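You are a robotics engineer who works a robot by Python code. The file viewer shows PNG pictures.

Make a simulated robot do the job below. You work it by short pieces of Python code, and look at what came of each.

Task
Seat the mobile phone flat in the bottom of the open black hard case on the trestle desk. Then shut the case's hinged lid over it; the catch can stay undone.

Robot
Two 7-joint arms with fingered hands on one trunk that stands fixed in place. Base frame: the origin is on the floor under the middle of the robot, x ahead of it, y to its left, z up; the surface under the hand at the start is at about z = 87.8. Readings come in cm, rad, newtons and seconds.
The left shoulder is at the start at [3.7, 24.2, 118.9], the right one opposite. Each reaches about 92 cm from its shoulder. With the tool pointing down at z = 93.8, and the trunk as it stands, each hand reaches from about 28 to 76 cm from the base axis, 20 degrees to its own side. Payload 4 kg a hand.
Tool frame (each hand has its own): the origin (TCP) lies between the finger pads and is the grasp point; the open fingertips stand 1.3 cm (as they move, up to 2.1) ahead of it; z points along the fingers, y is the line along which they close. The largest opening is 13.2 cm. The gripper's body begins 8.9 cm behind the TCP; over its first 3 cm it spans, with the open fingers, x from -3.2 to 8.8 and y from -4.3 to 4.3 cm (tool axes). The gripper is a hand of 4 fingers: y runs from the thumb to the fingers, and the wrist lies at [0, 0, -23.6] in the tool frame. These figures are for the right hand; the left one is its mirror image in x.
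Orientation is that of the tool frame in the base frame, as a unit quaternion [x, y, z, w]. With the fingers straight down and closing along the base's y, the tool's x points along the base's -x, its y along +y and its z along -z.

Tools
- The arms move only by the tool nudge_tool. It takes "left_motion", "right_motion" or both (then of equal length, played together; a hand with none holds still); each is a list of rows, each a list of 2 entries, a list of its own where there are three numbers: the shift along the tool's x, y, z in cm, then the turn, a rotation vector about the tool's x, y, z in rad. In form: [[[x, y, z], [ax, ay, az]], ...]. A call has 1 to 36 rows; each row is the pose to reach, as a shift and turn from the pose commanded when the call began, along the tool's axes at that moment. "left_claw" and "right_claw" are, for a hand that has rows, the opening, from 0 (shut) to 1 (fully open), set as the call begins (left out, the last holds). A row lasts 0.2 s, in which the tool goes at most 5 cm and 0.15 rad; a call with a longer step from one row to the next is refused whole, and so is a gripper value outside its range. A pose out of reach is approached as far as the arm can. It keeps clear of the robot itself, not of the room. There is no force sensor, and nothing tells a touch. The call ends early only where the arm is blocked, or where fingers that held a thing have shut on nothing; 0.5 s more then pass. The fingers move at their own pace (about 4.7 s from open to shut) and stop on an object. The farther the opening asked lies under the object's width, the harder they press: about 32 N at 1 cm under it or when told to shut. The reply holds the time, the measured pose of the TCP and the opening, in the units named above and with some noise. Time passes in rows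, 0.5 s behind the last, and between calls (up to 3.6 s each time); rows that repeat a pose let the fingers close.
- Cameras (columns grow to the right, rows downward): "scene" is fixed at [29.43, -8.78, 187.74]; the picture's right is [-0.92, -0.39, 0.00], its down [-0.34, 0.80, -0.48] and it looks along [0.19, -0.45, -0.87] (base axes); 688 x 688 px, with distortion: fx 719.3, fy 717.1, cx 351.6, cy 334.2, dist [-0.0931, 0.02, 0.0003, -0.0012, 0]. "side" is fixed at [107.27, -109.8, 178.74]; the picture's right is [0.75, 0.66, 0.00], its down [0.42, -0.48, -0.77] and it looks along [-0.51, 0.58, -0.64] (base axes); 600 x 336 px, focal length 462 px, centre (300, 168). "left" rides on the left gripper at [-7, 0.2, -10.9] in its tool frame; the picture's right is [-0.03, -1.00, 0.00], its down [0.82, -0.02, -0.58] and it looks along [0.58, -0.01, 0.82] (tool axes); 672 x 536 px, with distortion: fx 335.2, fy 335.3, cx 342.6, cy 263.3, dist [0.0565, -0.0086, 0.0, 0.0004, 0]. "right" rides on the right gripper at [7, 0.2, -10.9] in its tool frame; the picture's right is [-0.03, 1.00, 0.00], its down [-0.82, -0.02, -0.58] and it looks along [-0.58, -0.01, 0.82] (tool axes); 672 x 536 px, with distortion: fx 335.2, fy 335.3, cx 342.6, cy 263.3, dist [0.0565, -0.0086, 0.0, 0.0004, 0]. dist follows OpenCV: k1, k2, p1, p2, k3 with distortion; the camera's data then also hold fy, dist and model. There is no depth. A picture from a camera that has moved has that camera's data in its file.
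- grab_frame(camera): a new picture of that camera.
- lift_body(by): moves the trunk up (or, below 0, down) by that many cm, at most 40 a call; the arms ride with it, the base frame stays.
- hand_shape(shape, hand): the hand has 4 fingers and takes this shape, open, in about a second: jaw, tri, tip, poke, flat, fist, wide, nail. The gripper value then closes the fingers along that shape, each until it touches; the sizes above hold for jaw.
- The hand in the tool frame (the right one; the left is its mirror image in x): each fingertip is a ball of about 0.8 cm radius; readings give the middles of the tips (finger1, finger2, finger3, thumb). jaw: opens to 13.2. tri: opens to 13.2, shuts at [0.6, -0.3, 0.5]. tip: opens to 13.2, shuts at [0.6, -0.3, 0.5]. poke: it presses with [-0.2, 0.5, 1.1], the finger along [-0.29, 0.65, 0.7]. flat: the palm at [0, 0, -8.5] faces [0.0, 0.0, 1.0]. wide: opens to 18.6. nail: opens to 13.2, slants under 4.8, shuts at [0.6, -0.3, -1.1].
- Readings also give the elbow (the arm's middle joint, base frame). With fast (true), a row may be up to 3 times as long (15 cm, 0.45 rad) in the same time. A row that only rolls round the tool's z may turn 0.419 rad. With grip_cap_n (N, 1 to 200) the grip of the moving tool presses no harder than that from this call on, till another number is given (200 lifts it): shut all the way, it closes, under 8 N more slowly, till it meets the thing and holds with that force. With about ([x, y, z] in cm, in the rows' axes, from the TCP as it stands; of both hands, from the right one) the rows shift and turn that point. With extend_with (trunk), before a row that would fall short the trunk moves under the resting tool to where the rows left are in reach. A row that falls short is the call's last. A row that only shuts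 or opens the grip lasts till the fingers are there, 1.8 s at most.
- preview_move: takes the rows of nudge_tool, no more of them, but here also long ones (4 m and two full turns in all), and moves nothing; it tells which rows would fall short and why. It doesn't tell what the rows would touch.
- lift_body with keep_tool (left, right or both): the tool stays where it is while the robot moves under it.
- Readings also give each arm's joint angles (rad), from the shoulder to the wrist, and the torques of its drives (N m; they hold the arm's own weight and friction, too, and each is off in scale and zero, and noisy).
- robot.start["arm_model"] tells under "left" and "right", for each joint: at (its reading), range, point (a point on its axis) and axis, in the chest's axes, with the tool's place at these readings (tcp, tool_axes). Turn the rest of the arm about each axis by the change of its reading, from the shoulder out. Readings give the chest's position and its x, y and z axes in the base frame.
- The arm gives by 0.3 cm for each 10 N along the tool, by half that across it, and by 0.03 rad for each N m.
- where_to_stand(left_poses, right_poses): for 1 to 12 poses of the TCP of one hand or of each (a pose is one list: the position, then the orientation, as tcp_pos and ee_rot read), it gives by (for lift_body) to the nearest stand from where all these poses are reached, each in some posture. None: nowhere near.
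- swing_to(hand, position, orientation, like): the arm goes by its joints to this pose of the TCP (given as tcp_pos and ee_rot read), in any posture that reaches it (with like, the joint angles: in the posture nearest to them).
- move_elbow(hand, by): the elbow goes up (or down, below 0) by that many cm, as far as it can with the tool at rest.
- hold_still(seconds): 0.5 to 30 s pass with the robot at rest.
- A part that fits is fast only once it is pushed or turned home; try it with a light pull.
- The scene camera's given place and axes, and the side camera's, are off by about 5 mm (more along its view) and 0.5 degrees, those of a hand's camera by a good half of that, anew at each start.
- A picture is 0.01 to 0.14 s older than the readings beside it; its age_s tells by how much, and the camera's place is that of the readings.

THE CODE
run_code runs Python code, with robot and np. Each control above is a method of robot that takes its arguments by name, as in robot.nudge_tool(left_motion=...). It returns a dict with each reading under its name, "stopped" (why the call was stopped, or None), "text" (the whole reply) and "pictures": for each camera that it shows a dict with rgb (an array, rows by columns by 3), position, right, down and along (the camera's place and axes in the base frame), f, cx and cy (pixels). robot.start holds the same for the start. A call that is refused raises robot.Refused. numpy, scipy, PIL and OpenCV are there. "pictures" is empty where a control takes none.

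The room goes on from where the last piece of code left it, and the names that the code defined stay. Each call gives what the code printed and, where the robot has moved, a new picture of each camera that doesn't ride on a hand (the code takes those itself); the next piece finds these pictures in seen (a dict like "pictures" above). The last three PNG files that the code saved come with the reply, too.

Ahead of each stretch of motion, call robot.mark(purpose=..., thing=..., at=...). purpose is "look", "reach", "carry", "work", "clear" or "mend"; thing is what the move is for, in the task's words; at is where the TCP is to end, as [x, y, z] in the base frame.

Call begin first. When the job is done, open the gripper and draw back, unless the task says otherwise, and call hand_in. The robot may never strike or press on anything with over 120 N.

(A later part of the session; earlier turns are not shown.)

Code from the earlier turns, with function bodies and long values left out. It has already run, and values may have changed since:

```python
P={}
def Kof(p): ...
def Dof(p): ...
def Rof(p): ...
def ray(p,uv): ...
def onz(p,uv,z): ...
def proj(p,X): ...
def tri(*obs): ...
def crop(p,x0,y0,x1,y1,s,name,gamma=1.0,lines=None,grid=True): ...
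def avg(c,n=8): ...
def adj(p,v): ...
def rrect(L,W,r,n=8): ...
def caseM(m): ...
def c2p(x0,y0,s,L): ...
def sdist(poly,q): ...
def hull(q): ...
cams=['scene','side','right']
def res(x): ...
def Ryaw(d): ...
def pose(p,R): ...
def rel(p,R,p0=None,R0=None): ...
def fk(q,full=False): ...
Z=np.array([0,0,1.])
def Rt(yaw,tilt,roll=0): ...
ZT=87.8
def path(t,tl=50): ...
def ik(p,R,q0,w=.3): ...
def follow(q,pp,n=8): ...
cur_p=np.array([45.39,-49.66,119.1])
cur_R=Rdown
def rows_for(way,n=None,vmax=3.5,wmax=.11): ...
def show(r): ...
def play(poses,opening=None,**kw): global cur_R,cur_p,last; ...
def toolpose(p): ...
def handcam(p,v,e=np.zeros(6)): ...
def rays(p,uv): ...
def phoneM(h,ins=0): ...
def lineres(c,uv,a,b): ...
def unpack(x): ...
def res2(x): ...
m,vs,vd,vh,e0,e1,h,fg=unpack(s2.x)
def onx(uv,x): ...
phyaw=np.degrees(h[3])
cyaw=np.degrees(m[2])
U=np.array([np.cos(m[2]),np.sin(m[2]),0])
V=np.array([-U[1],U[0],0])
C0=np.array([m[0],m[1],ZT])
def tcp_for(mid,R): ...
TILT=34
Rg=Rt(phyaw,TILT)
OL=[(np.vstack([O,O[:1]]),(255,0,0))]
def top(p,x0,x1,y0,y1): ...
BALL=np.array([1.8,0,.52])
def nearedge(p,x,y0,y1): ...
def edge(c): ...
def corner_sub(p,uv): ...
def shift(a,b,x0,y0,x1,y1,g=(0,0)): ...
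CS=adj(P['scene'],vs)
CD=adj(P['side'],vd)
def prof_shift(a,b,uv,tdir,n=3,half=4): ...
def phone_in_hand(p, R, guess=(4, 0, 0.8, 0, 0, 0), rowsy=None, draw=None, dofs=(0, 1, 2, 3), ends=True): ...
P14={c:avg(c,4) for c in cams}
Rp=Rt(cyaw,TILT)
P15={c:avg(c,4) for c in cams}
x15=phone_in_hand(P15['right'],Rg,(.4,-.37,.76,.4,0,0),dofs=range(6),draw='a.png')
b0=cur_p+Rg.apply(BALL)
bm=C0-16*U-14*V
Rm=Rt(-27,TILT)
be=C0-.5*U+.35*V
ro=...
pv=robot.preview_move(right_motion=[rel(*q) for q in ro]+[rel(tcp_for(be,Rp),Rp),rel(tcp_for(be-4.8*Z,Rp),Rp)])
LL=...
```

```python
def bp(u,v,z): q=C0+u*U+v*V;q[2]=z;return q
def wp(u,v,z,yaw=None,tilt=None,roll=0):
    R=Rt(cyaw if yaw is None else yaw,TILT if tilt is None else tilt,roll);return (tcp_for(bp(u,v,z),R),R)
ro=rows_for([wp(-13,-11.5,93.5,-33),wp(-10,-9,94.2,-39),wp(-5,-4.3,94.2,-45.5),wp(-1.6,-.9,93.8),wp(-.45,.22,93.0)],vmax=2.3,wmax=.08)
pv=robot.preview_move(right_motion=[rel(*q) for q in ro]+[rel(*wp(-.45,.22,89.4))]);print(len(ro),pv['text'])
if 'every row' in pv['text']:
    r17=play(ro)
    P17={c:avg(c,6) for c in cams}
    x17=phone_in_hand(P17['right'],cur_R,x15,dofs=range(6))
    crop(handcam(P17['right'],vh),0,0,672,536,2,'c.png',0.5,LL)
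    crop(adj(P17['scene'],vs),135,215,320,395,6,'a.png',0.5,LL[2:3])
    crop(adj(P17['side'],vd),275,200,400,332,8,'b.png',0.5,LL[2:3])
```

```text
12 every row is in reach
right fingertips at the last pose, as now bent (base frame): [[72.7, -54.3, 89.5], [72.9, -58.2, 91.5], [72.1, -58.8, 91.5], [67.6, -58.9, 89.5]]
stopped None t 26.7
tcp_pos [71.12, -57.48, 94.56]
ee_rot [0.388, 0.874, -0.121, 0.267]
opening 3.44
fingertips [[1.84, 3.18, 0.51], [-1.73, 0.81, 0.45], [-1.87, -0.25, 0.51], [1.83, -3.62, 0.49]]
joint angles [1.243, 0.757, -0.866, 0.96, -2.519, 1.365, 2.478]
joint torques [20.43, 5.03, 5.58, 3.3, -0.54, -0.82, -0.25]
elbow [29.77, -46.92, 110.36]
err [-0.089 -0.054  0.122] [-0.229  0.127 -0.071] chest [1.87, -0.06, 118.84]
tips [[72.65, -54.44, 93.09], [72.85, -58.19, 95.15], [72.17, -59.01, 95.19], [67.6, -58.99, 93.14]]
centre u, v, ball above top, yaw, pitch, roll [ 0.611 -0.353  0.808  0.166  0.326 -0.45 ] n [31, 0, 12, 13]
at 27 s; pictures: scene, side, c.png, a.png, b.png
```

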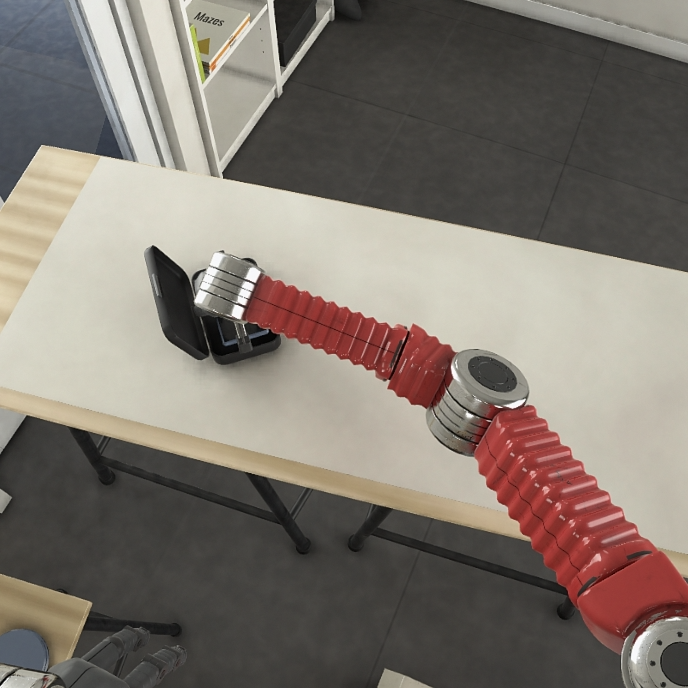

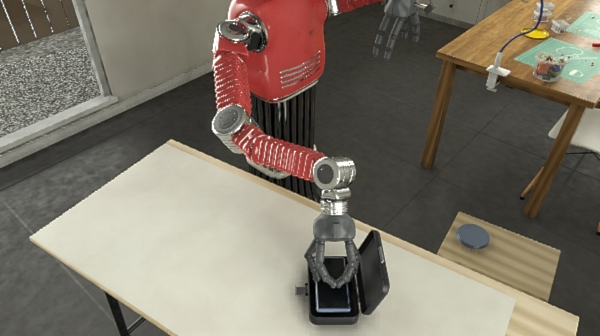

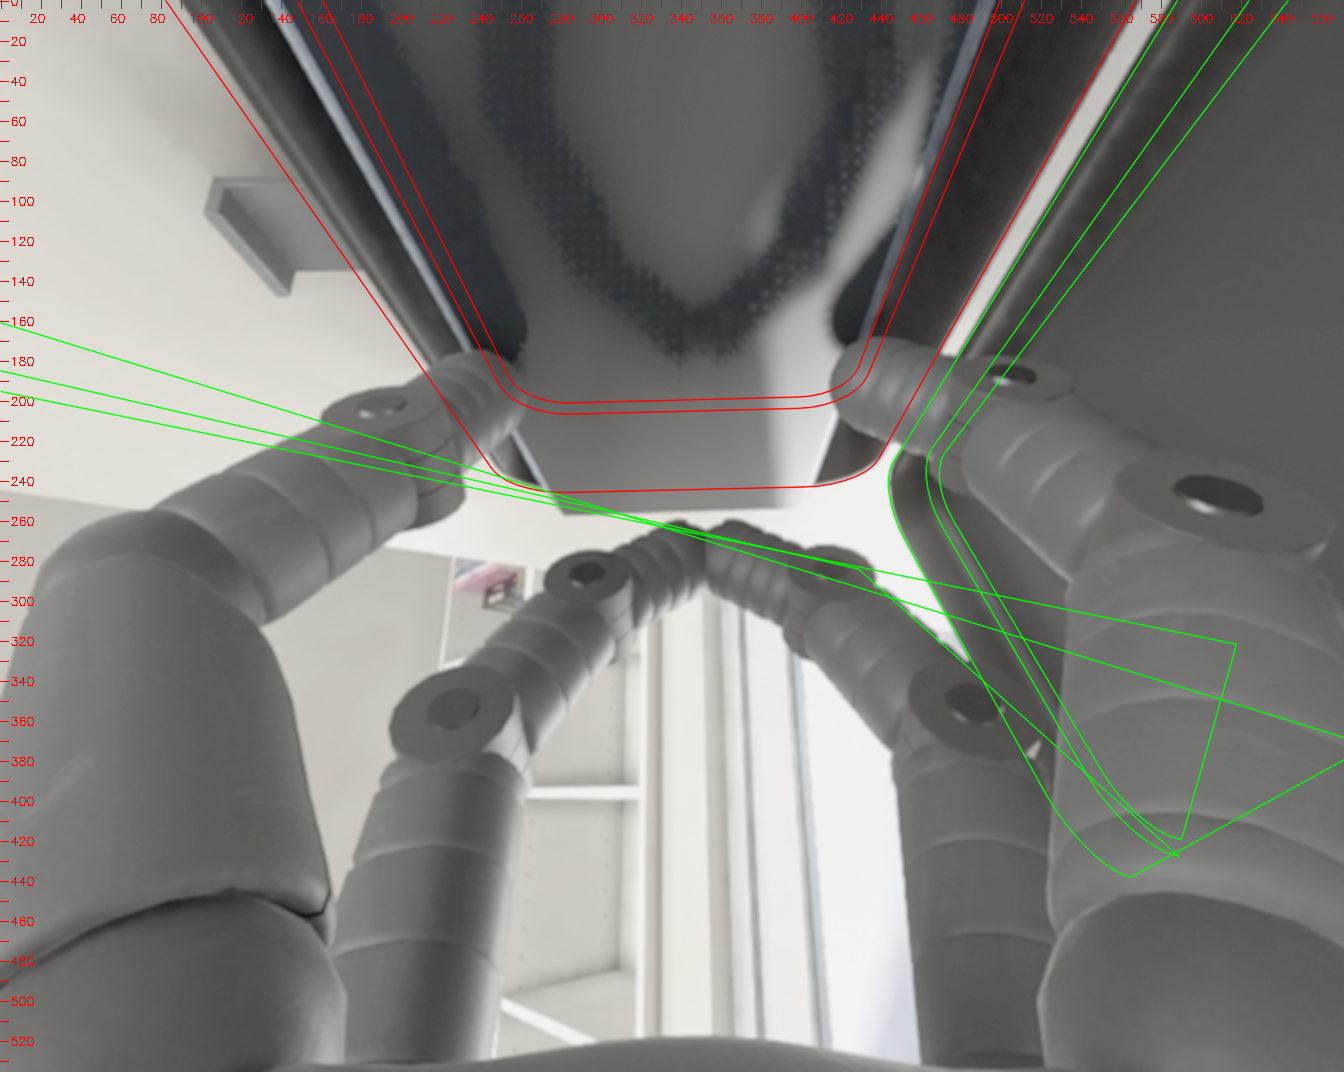

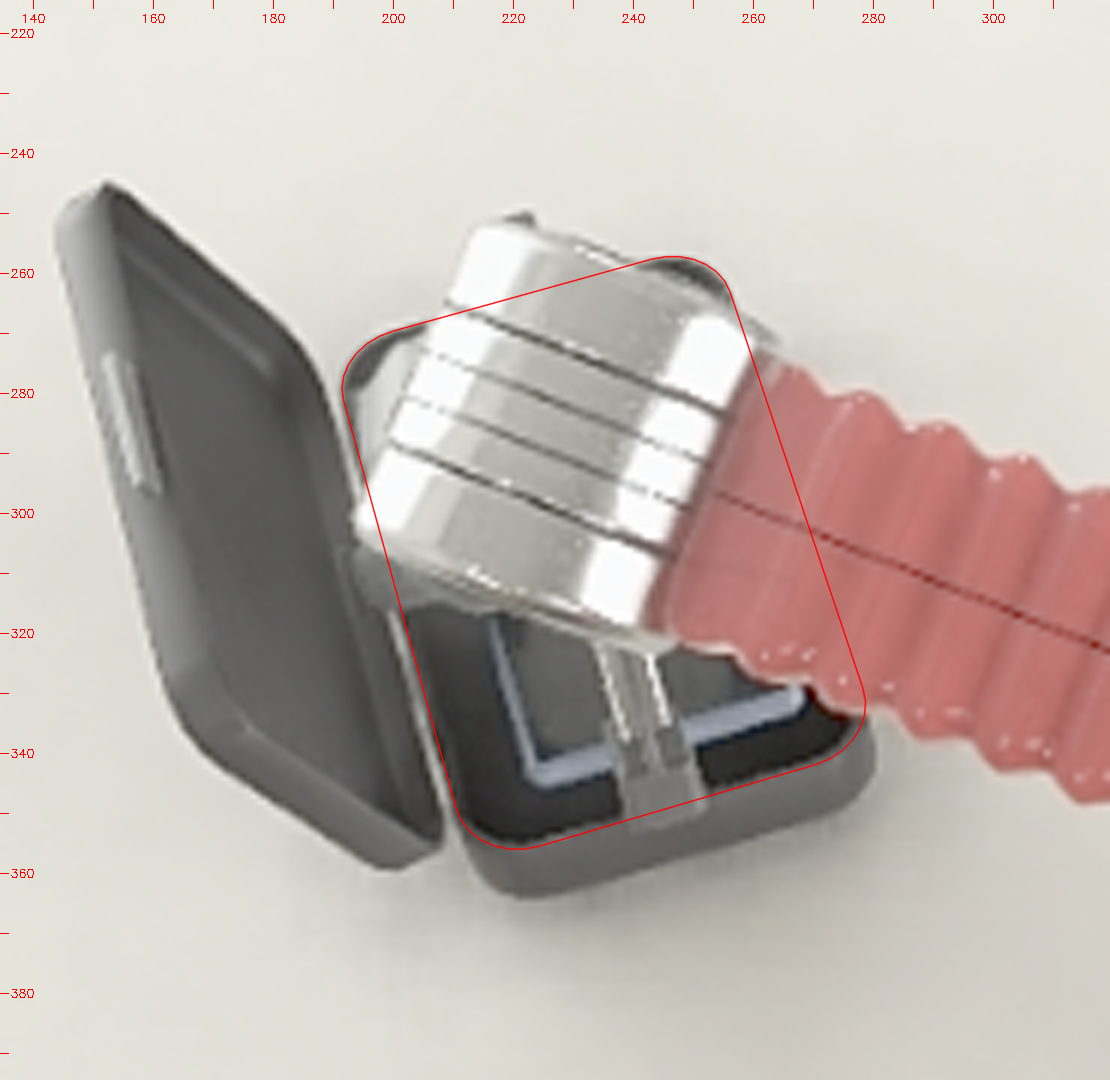

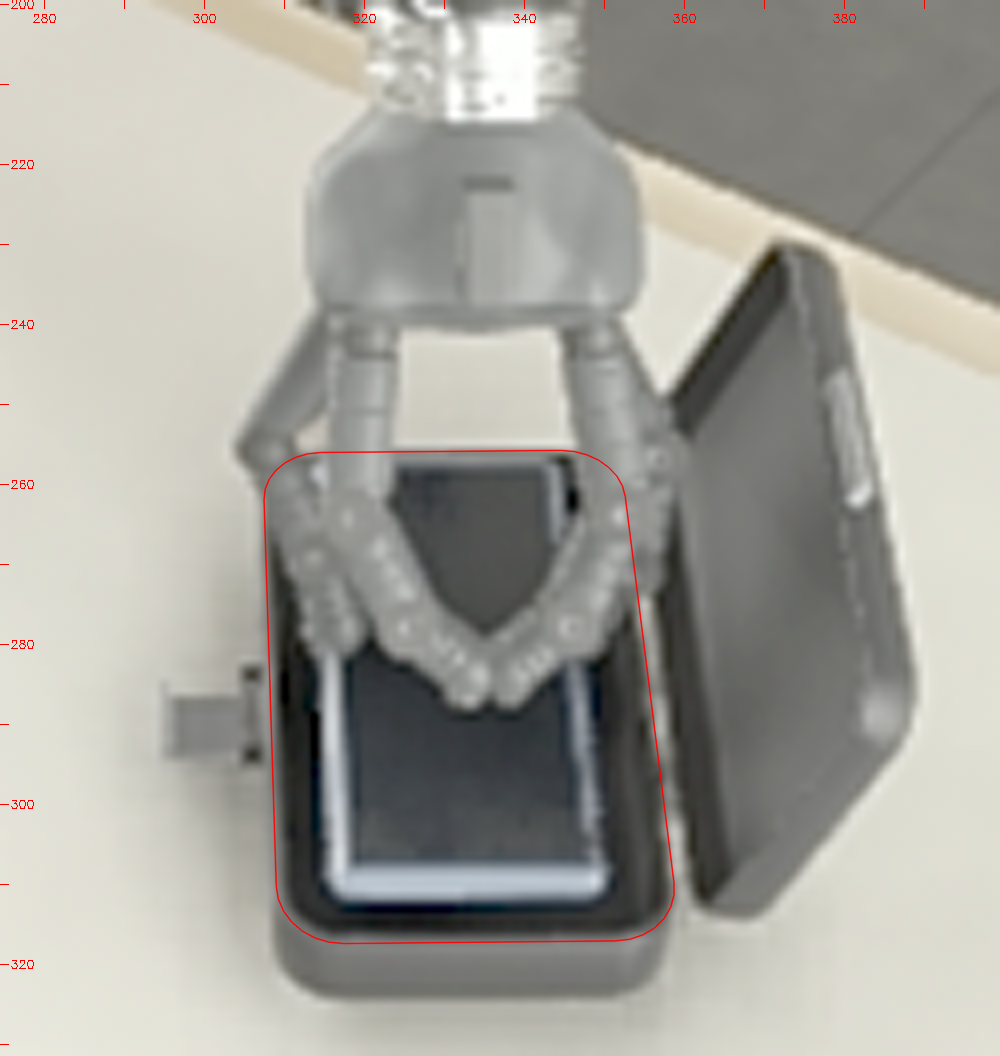

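```python
c17=handcam(P17['right'],vh);g=P17['right']['frgb'].mean(2)
def uvz(X_): X_=np.array(X_);return np.array([(X_-C0)@U,(X_-C0)@V,X_[2]])
for y,xl,xr in [(10,105,561),(70,144,527),(160,201,477)]:
    print(y,xl-8,g[y,xl-8:xl+14].round().astype(int).tolist());print(y,xr-14,g[y,xr-14:xr+8].round().astype(int).tolist())
    eL=xl-7+edge(g[y,xl-7:xl+8]);eR=xr-6+edge(g[y,xr-6:xr+5])
    print('  ',eL,eR,uvz(onz(c17,(eL,y),90.9)),uvz(onz(c17,(eR,y),90.9)))
t,R=toolpose(P17['right']);print('ball mid',uvz(t+R.apply(BALL)))
print('distal',onx((191.5,204),2.66),onx((505,189),2.66),'mid',onx((610,251),2.8))
for q in [(1.8,3.18,.5),(1.8,-3.62,.5)]: print(uvz(t+R.apply(q)))
print('side far corners',uvz(onz(CD,(318,307.5),92.3)),uvz(onz(CD,(347.7,307.2),92.3)),'scene near corners',uvz(onz(CS,(224,341.7),92.3)),uvz(onz(CS,(266,329.5),92.3)))
crop(P17['right'],80,0,300,260,4,'a.png',0.5);crop(P17['right'],380,0,620,260,4,'b.png',0.5)
```

```text
10 97 [55, 34, 29, 28, 28, 30, 33, 36, 38, 36, 33, 29, 25, 22, 23, 22, 21, 21, 21, 20, 19, 18]
10 547 [12, 12, 13, 14, 14, 15, 16, 17, 17, 17, 17, 19, 21, 25, 27, 26, 40, 78, 119, 138, 140, 138]
   107.5576923076923 563.7848593656494 [-5.111 -5.006 90.9  ] [-4.76   5.459 90.9  ]
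70 136 [74, 60, 41, 31, 29, 30, 33, 39, 44, 46, 42, 35, 29, 26, 25, 24, 23, 22, 21, 20, 19, 16]
70 513 [10, 9, 9, 10, 10, 10, 10, 11, 12, 13, 13, 14, 17, 24, 32, 40, 59, 96, 132, 147, 149, 148]
   137.97454545454545 529.6887019230769 [-3.621 -5.236 90.9  ] [-3.237  5.462 90.9  ]
160 193 [151, 150, 151, 150, 137, 105, 66, 40, 38, 49, 58, 60, 53, 43, 35, 32, 28, 25, 23, 21, 20, 19]
160 463 [12, 11, 12, 12, 12, 13, 14, 15, 15, 17, 20, 22, 25, 36, 53, 76, 116, 158, 182, 187, 187, 187]
   198.44441260744986 479.33935112506543 [ 0.136 -5.253 90.9  ] [ 0.602  5.491 90.9  ]
ball mid [-0.398  0.216 92.963]
distal [ 2.66  -4.169 -1.657] [ 2.66   4.575 -1.229] mid [ 2.8    5.178 -4.657]
[-0.403  3.396 92.972]
[-0.417 -3.404 92.989]
side far corners [ 6.855 -3.514 92.3  ] [ 6.853  2.879 92.3  ] scene near corners [-6.833  3.097 92.3  ] [-6.849 -3.516 92.3  ]
at 27 s; pictures: a.png, b.png
```

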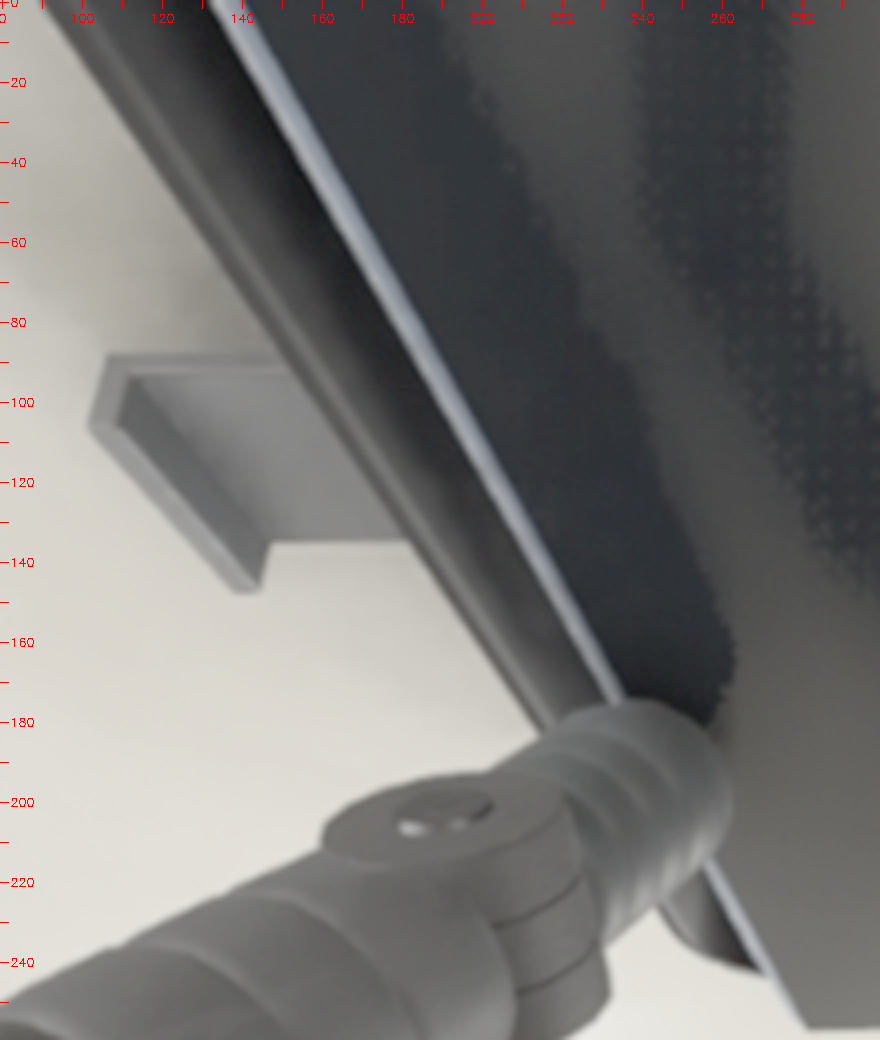

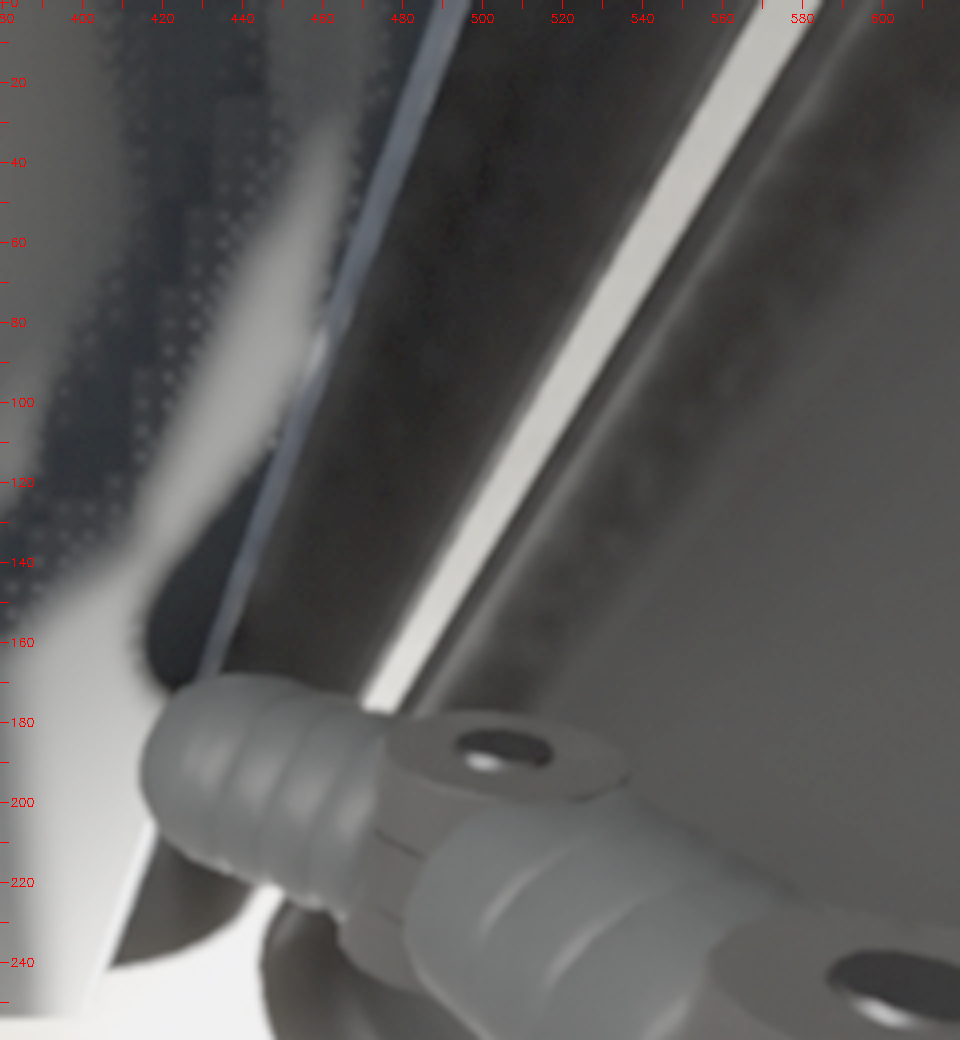

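```python
r18=play([wp(-.45,.22,z) for z in [92.6,91.9,91.15,90.5,90.05,89.78,89.62]])
P18={c:avg(c,6) for c in cams}
t,R=toolpose(P18['right']);print('ball mid',uvz(t+R.apply(BALL)))
x18=phone_in_hand(P18['right'],cur_R,x15,dofs=range(6))
crop(handcam(P18['right'],vh),0,0,672,536,2,'c.png',0.5,LL[2:3])
crop(adj(P18['scene'],vs),135,215,320,395,6,'a.png',0.5,LL[2:3])
crop(adj(P18['side'],vd),275,200,400,332,8,'b.png',0.5,LL[2:3])
```

```text
stopped None t 28.4
tcp_pos [71.25, -57.3, 91.78]
ee_rot [0.39, 0.873, -0.112, 0.27]
opening 3.44
fingertips [[1.84, 3.18, 0.51], [-1.73, 0.81, 0.45], [-1.87, -0.25, 0.51], [1.83, -3.62, 0.49]]
joint angles [1.197, 0.75, -0.862, 0.942, -2.522, 1.304, 2.499]
joint torques [13.87, 3.44, 2.87, 2.07, 0.48, -0.03, -0.58]
elbow [29.45, -46.36, 109.17]
err [0.041 0.126 0.722] [ 0.587 -0.632  0.001] chest [1.62, 0.04, 118.9]
tips [[72.79, -54.23, 90.38], [72.97, -58.01, 92.39], [72.29, -58.84, 92.4], [67.75, -58.79, 90.3]]
ball mid [-0.511  0.219 90.279]
centre u, v, ball above top, yaw, pitch, roll [ 1.427 -0.331  0.811  0.194  0.455 -1.379] n [29, 0, 15, 2]
at 28 s; pictures: scene, side, c.png, a.png, b.png
```

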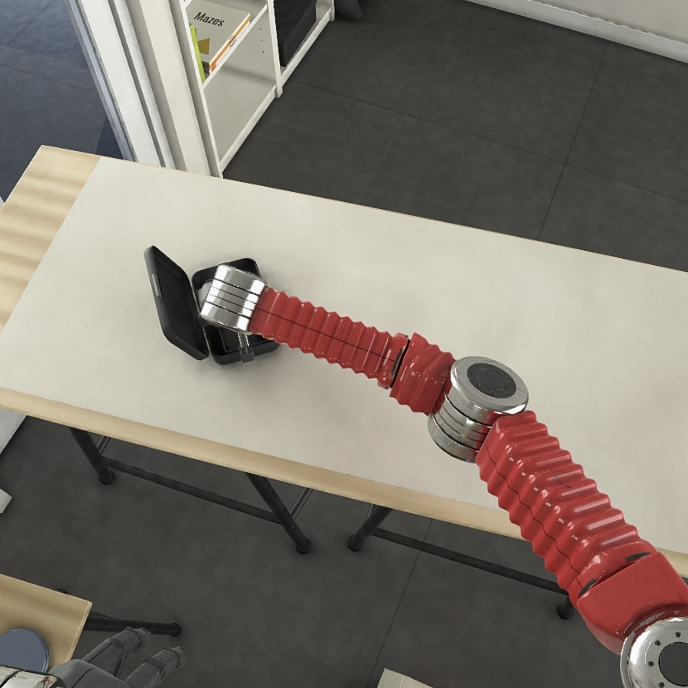

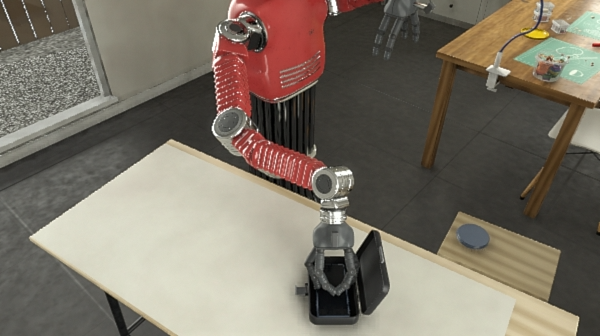

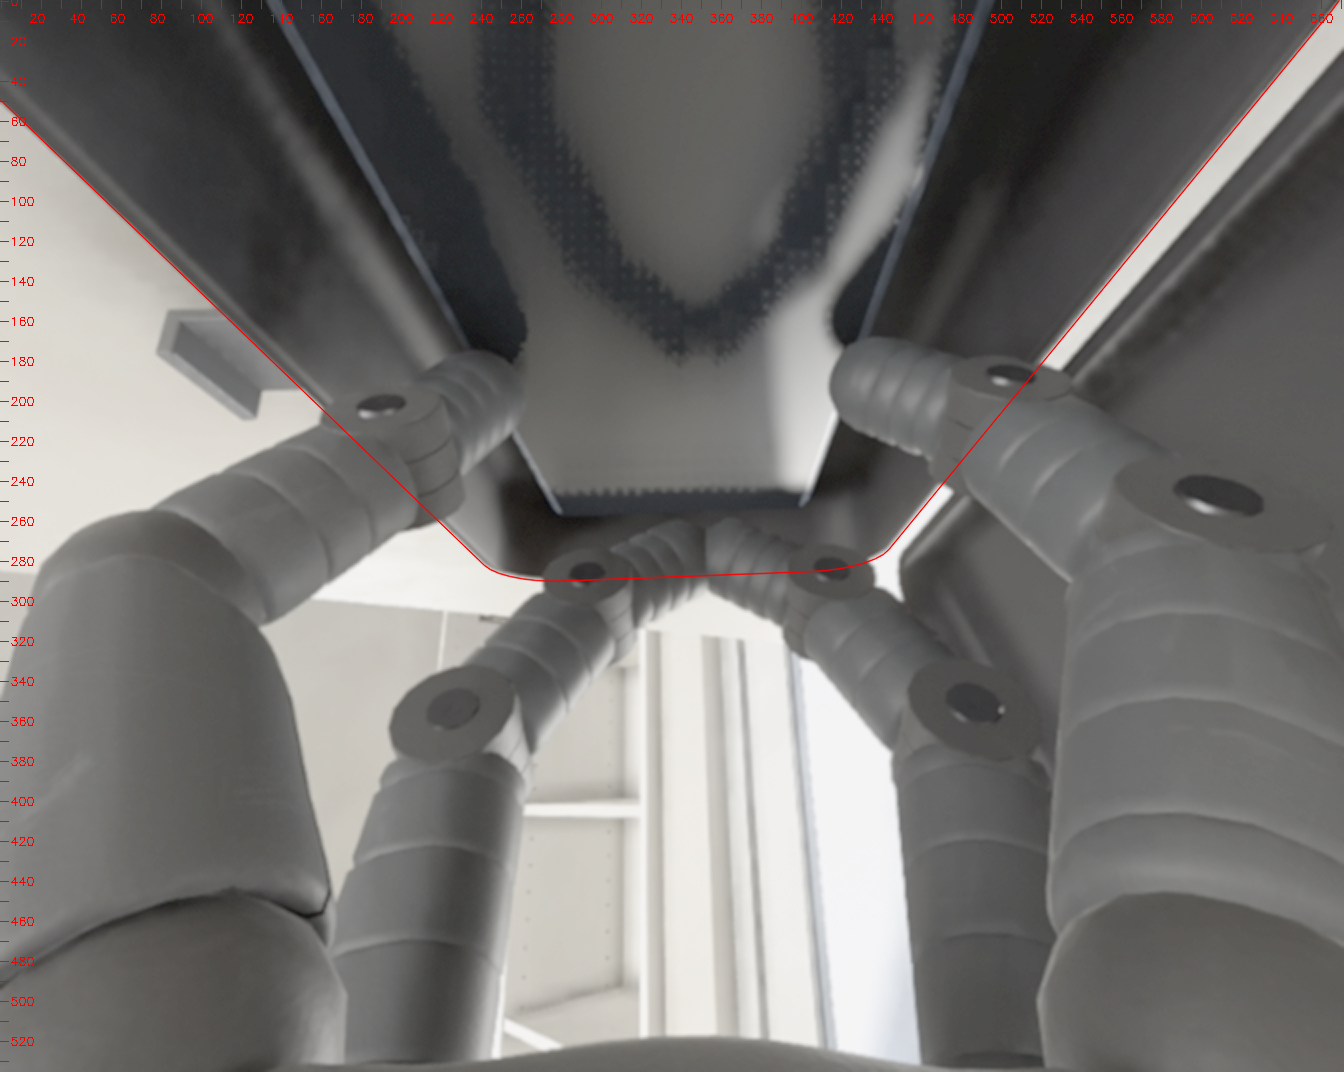

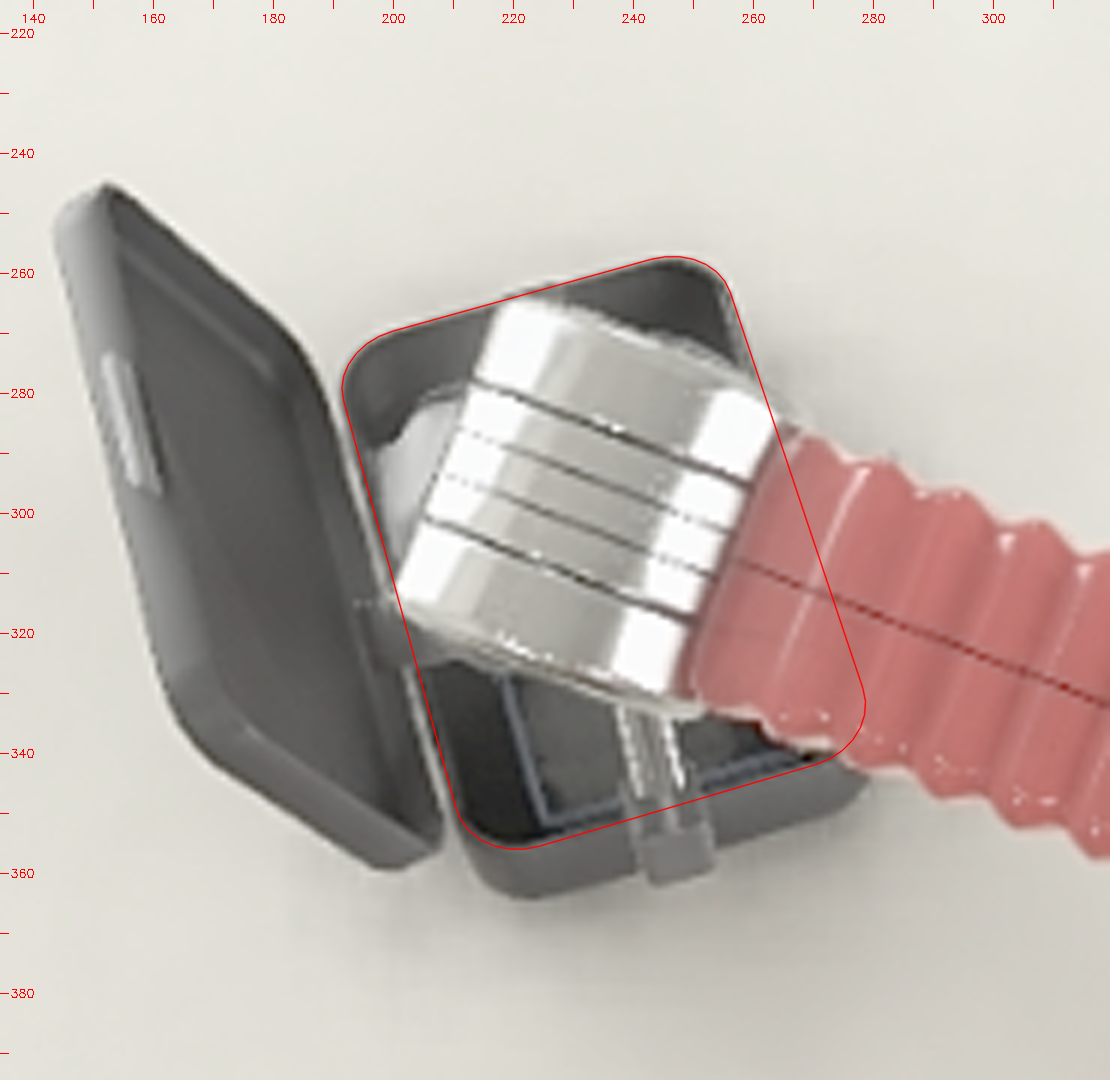

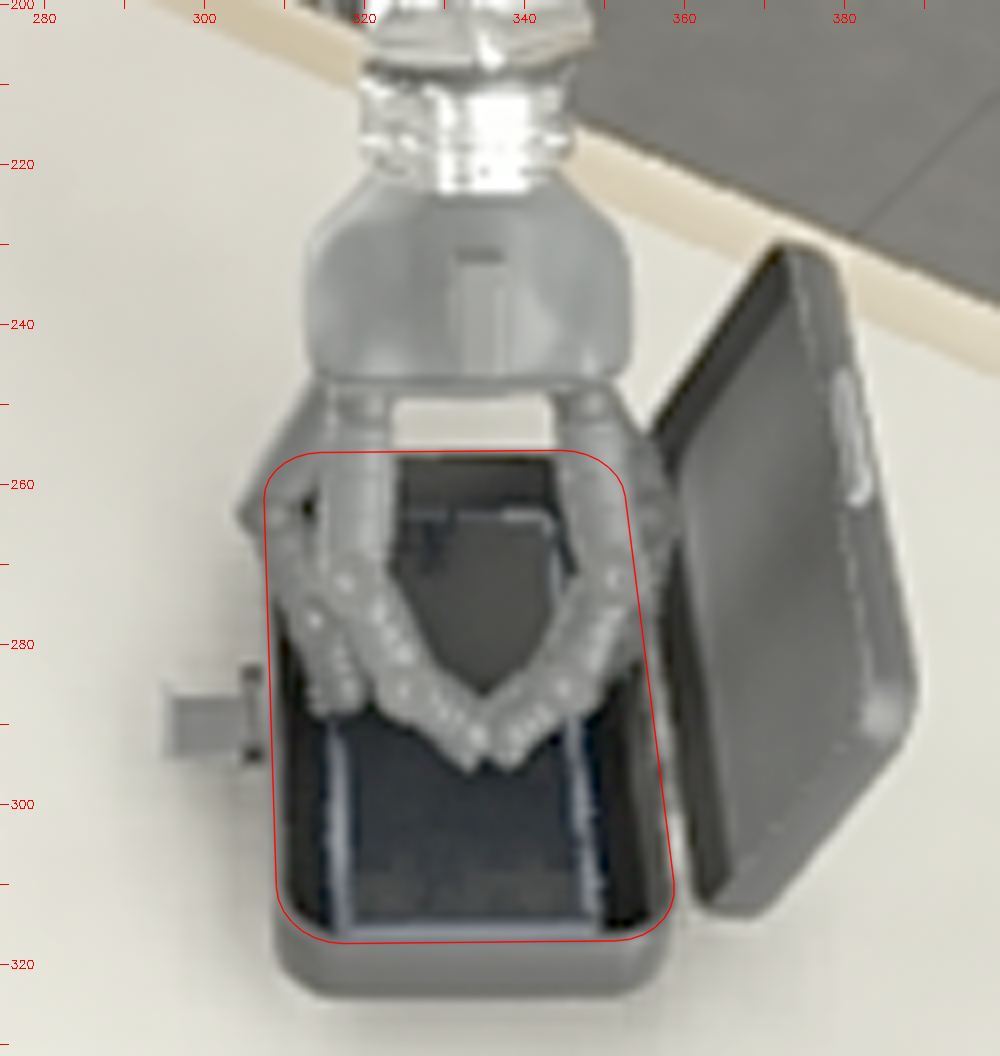

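```python
print(r18['text'][:300]);print([k for k in r18.keys() if 'left' not in k and 'right' not in k])
for n,bx in [('thumb',(190,195,230,230)),('f1',(440,185,500,225)),('f1 mid',(580,232,640,270)),('upper',(200,335,255,380))]: print(n,shift(P17['right'],P18['right'],*bx))
c18=handcam(P18['right'],vh)
def onv(c,uv,v):
    o,d=ray(c,uv);return uvz(o+d*(v-(o-C0)@V)/(d@V))
for v in [-5.0,-4.8,-4.6,-4.4]: print(v,onv(c18,(163,100),v),onv(c18,(200,162),v))
crop(P18['right'],0,0,336,300,4,'a.png',0.4);crop(P18['right'],336,0,672,300,4,'b.png',0.4)
def ringw(z,ins):
    q=rrect(m[3]-2*ins,m[4]-2*ins,m[6]-ins);return C0+q[:,:1]*U+q[:,1:]*V+Z*(z-ZT)
crop(handcam(P['right'],vh,e0),230,220,370,340,8,'c.png',0.4,[(ringw(88.1,.7),(255,0,0)),(ringw(88.6,.7),(0,255,0))])
```

```text
t: 28.4
left_tcp_pos: [47.14, -0.99, 123.03]
left_ee_rot: [-0.001, 1.0, -0.001, -0.001]
left_opening: 13.17
left_shape: jaw
left_fingertips: [[-1.79, 7.42, 0.54], [1.82, 7.41, 0.57], [1.85, -7.43, 0.47], [-1.81, -7.38, 0.5]]
left_joint angles: [1.998, 0.145, -1.253, 1.325, -1.281, 2.0, -0.269]
left_
['stopped', 'text', 't', 'chest position', 'chest axes', 'pictures']
thumb [ 0.317 -0.247]
f1 [ 0.125 -1.932]
f1 mid [0.334 0.088]
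upper [ 0.227 -0.097]
-5.0 [-2.838 -5.    88.221] [-0.263 -5.    88.431]
-4.8 [-3.132 -4.8   88.537] [-0.655 -4.8   88.74 ]
-4.6 [-3.425 -4.6   88.854] [-1.047 -4.6   89.048]
-4.4 [-3.719 -4.4   89.17 ] [-1.439 -4.4   89.357]
at 28 s; pictures: a.png, b.png, c.png
```

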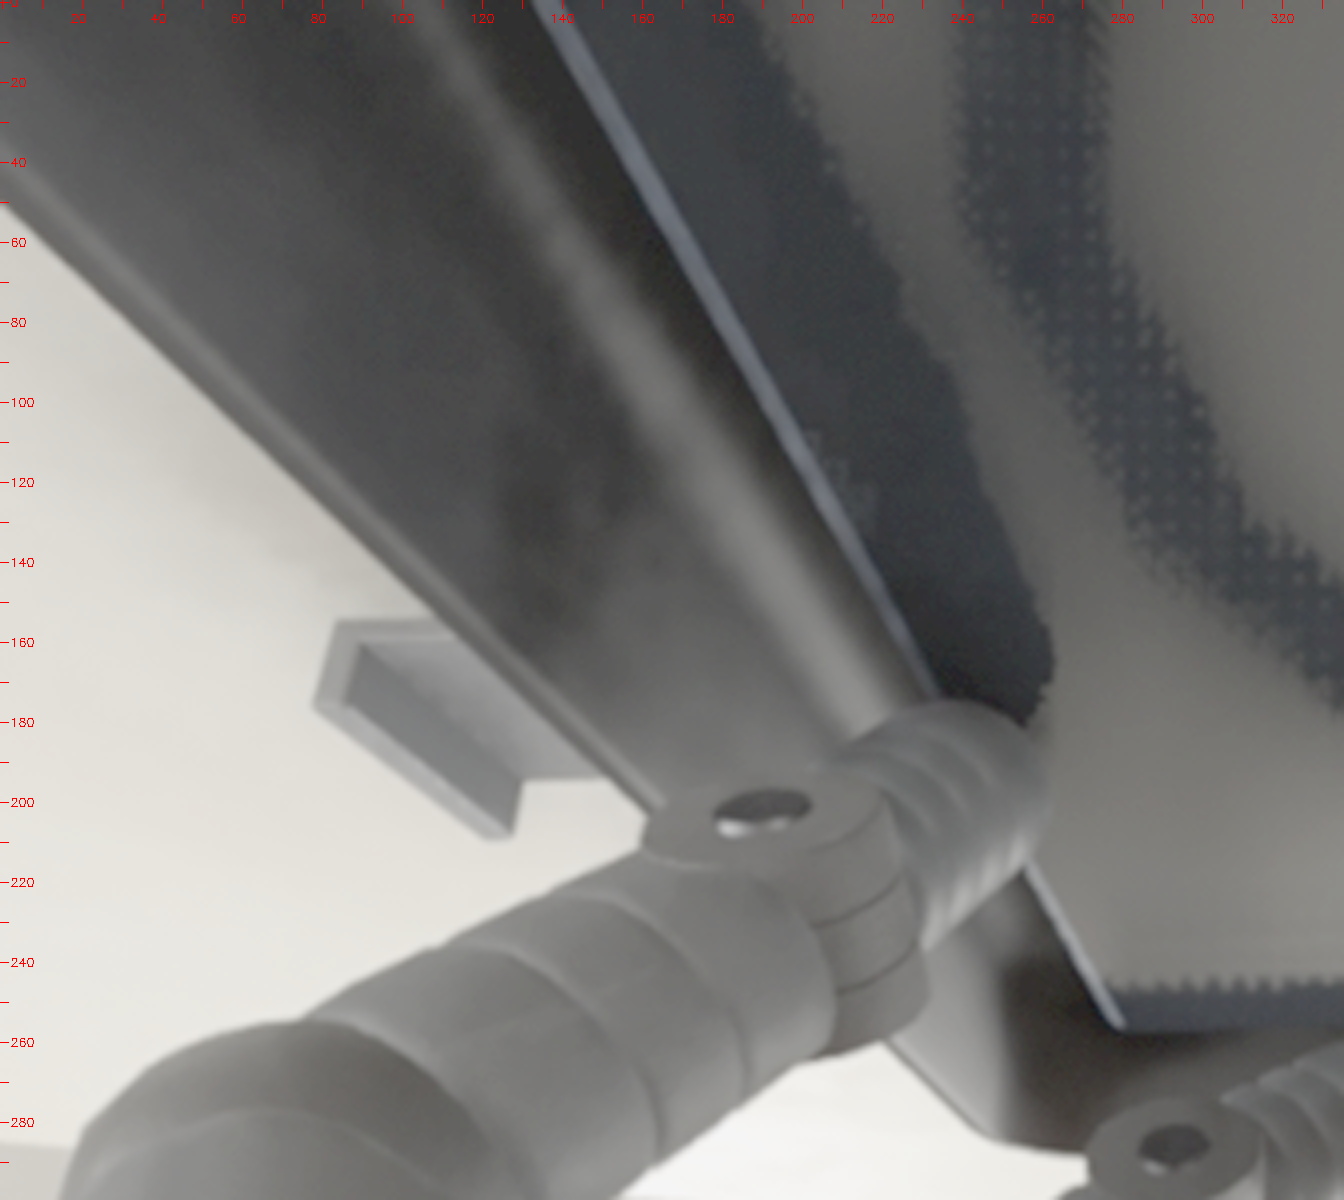

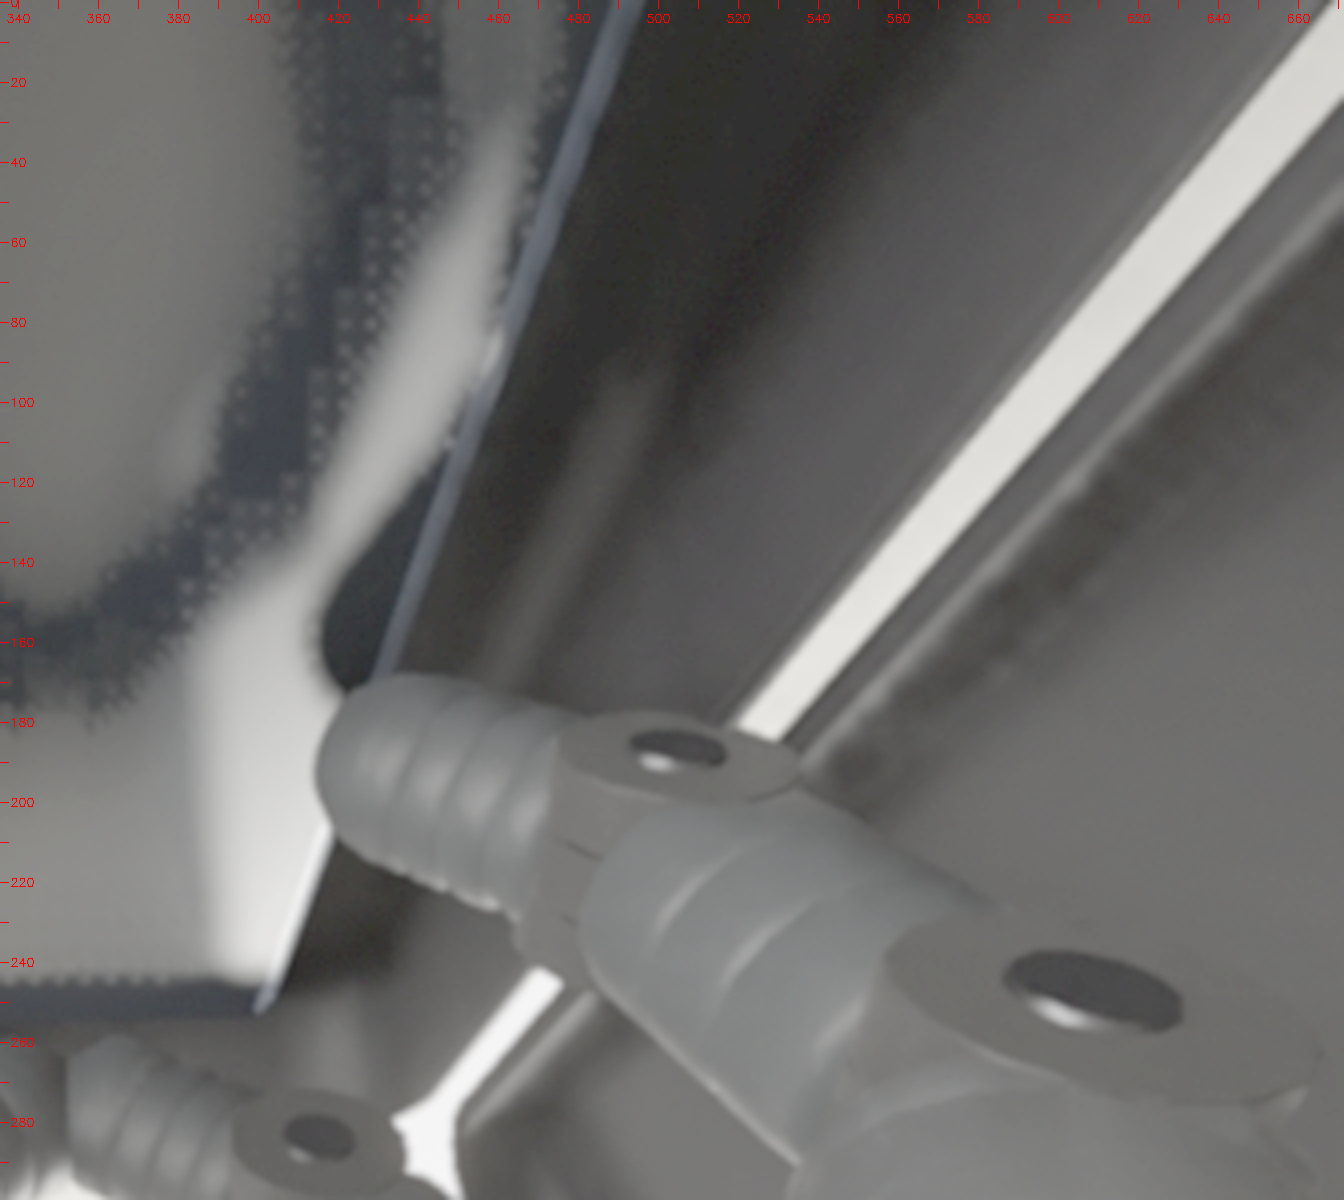

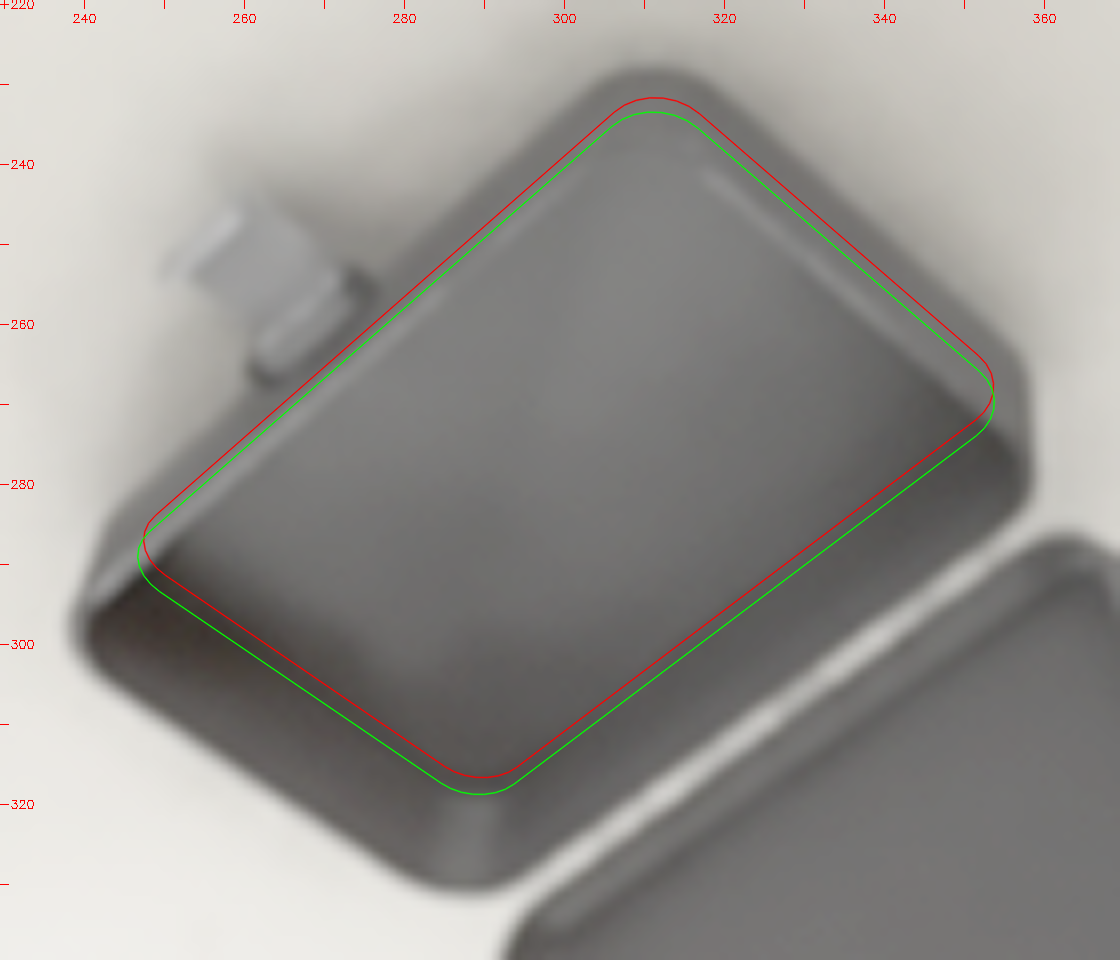

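```python
print(r18['text'][-400:])
robot.mark(purpose='clear',thing='mobile phone',at=[float(v) for v in wp(-.45,.15,92.6)[0]])
r19=play([wp(-.45,.15,z) for z in [89.9,90.1,90.25,90.5,91.3,92.6]],opening=6.0)
P19={c:avg(c,6) for c in cams}
t,R=toolpose(P19['right']);print('ball mid',uvz(t+R.apply(BALL)))
x19=phone_in_hand(P19['right'],R,(.5,-.3,3.2,0,0,0),dofs=range(6))
crop(handcam(P19['right'],vh),0,0,672,536,2,'c.png',0.5,LL[2:3])
crop(adj(P19['scene'],vs),135,215,320,395,6,'a.png',0.5,LL[2:4])
crop(adj(P19['side'],vd),275,200,400,332,8,'b.png',0.5,LL[2:4])
```

```text
ght_joint angles: [1.197, 0.75, -0.862, 0.942, -2.522, 1.304, 2.499]
right_joint torques: [13.87, 3.44, 2.87, 2.07, 0.48, -0.03, -0.58]
right_elbow: [29.45, -46.36, 109.17]
right joints allow a turn about the tool's z of: [0.524, -5.76]
trunk travel left (down, up): [-41.6, 33.9]
chest position: [1.62, 0.04, 118.9]
chest axes: [[0.9979, 0.0, -0.0652], [0.0, 1.0, -0.0002], [0.0652, 0.0002, 0.9979]]
stopped None t 30.0
tcp_pos [71.23, -57.44, 94.21]
ee_rot [0.389, 0.874, -0.12, 0.266]
opening 6.01
fingertips [[1.76, 3.95, 0.52], [-1.77, 3.78, 0.47], [-1.78, -3.7, 0.65], [1.81, -3.73, 0.51]]
joint angles [1.239, 0.752, -0.864, 0.948, -2.522, 1.354, 2.477]
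joint torques [20.04, 4.48, 4.94, 2.92, -0.36, -0.58, -0.37]
elbow [29.88, -46.82, 110.21]
err [0.073 0.033 0.172] [-0.053  0.169 -0.154] chest [1.74, 0.05, 118.87]
tips [[73.38, -53.93, 92.79], [75.2, -56.2, 94.8], [69.71, -61.28, 94.67], [67.64, -59.03, 92.79]]
ball mid [-0.32   0.012 92.648]
centre u, v, ball above top, yaw, pitch, roll [ 1.378 -0.27   3.596  0.396 -0.029  4.269] n [34, 0, 16, 2]
at 30 s; pictures: scene, side, c.png, a.png, b.png
```

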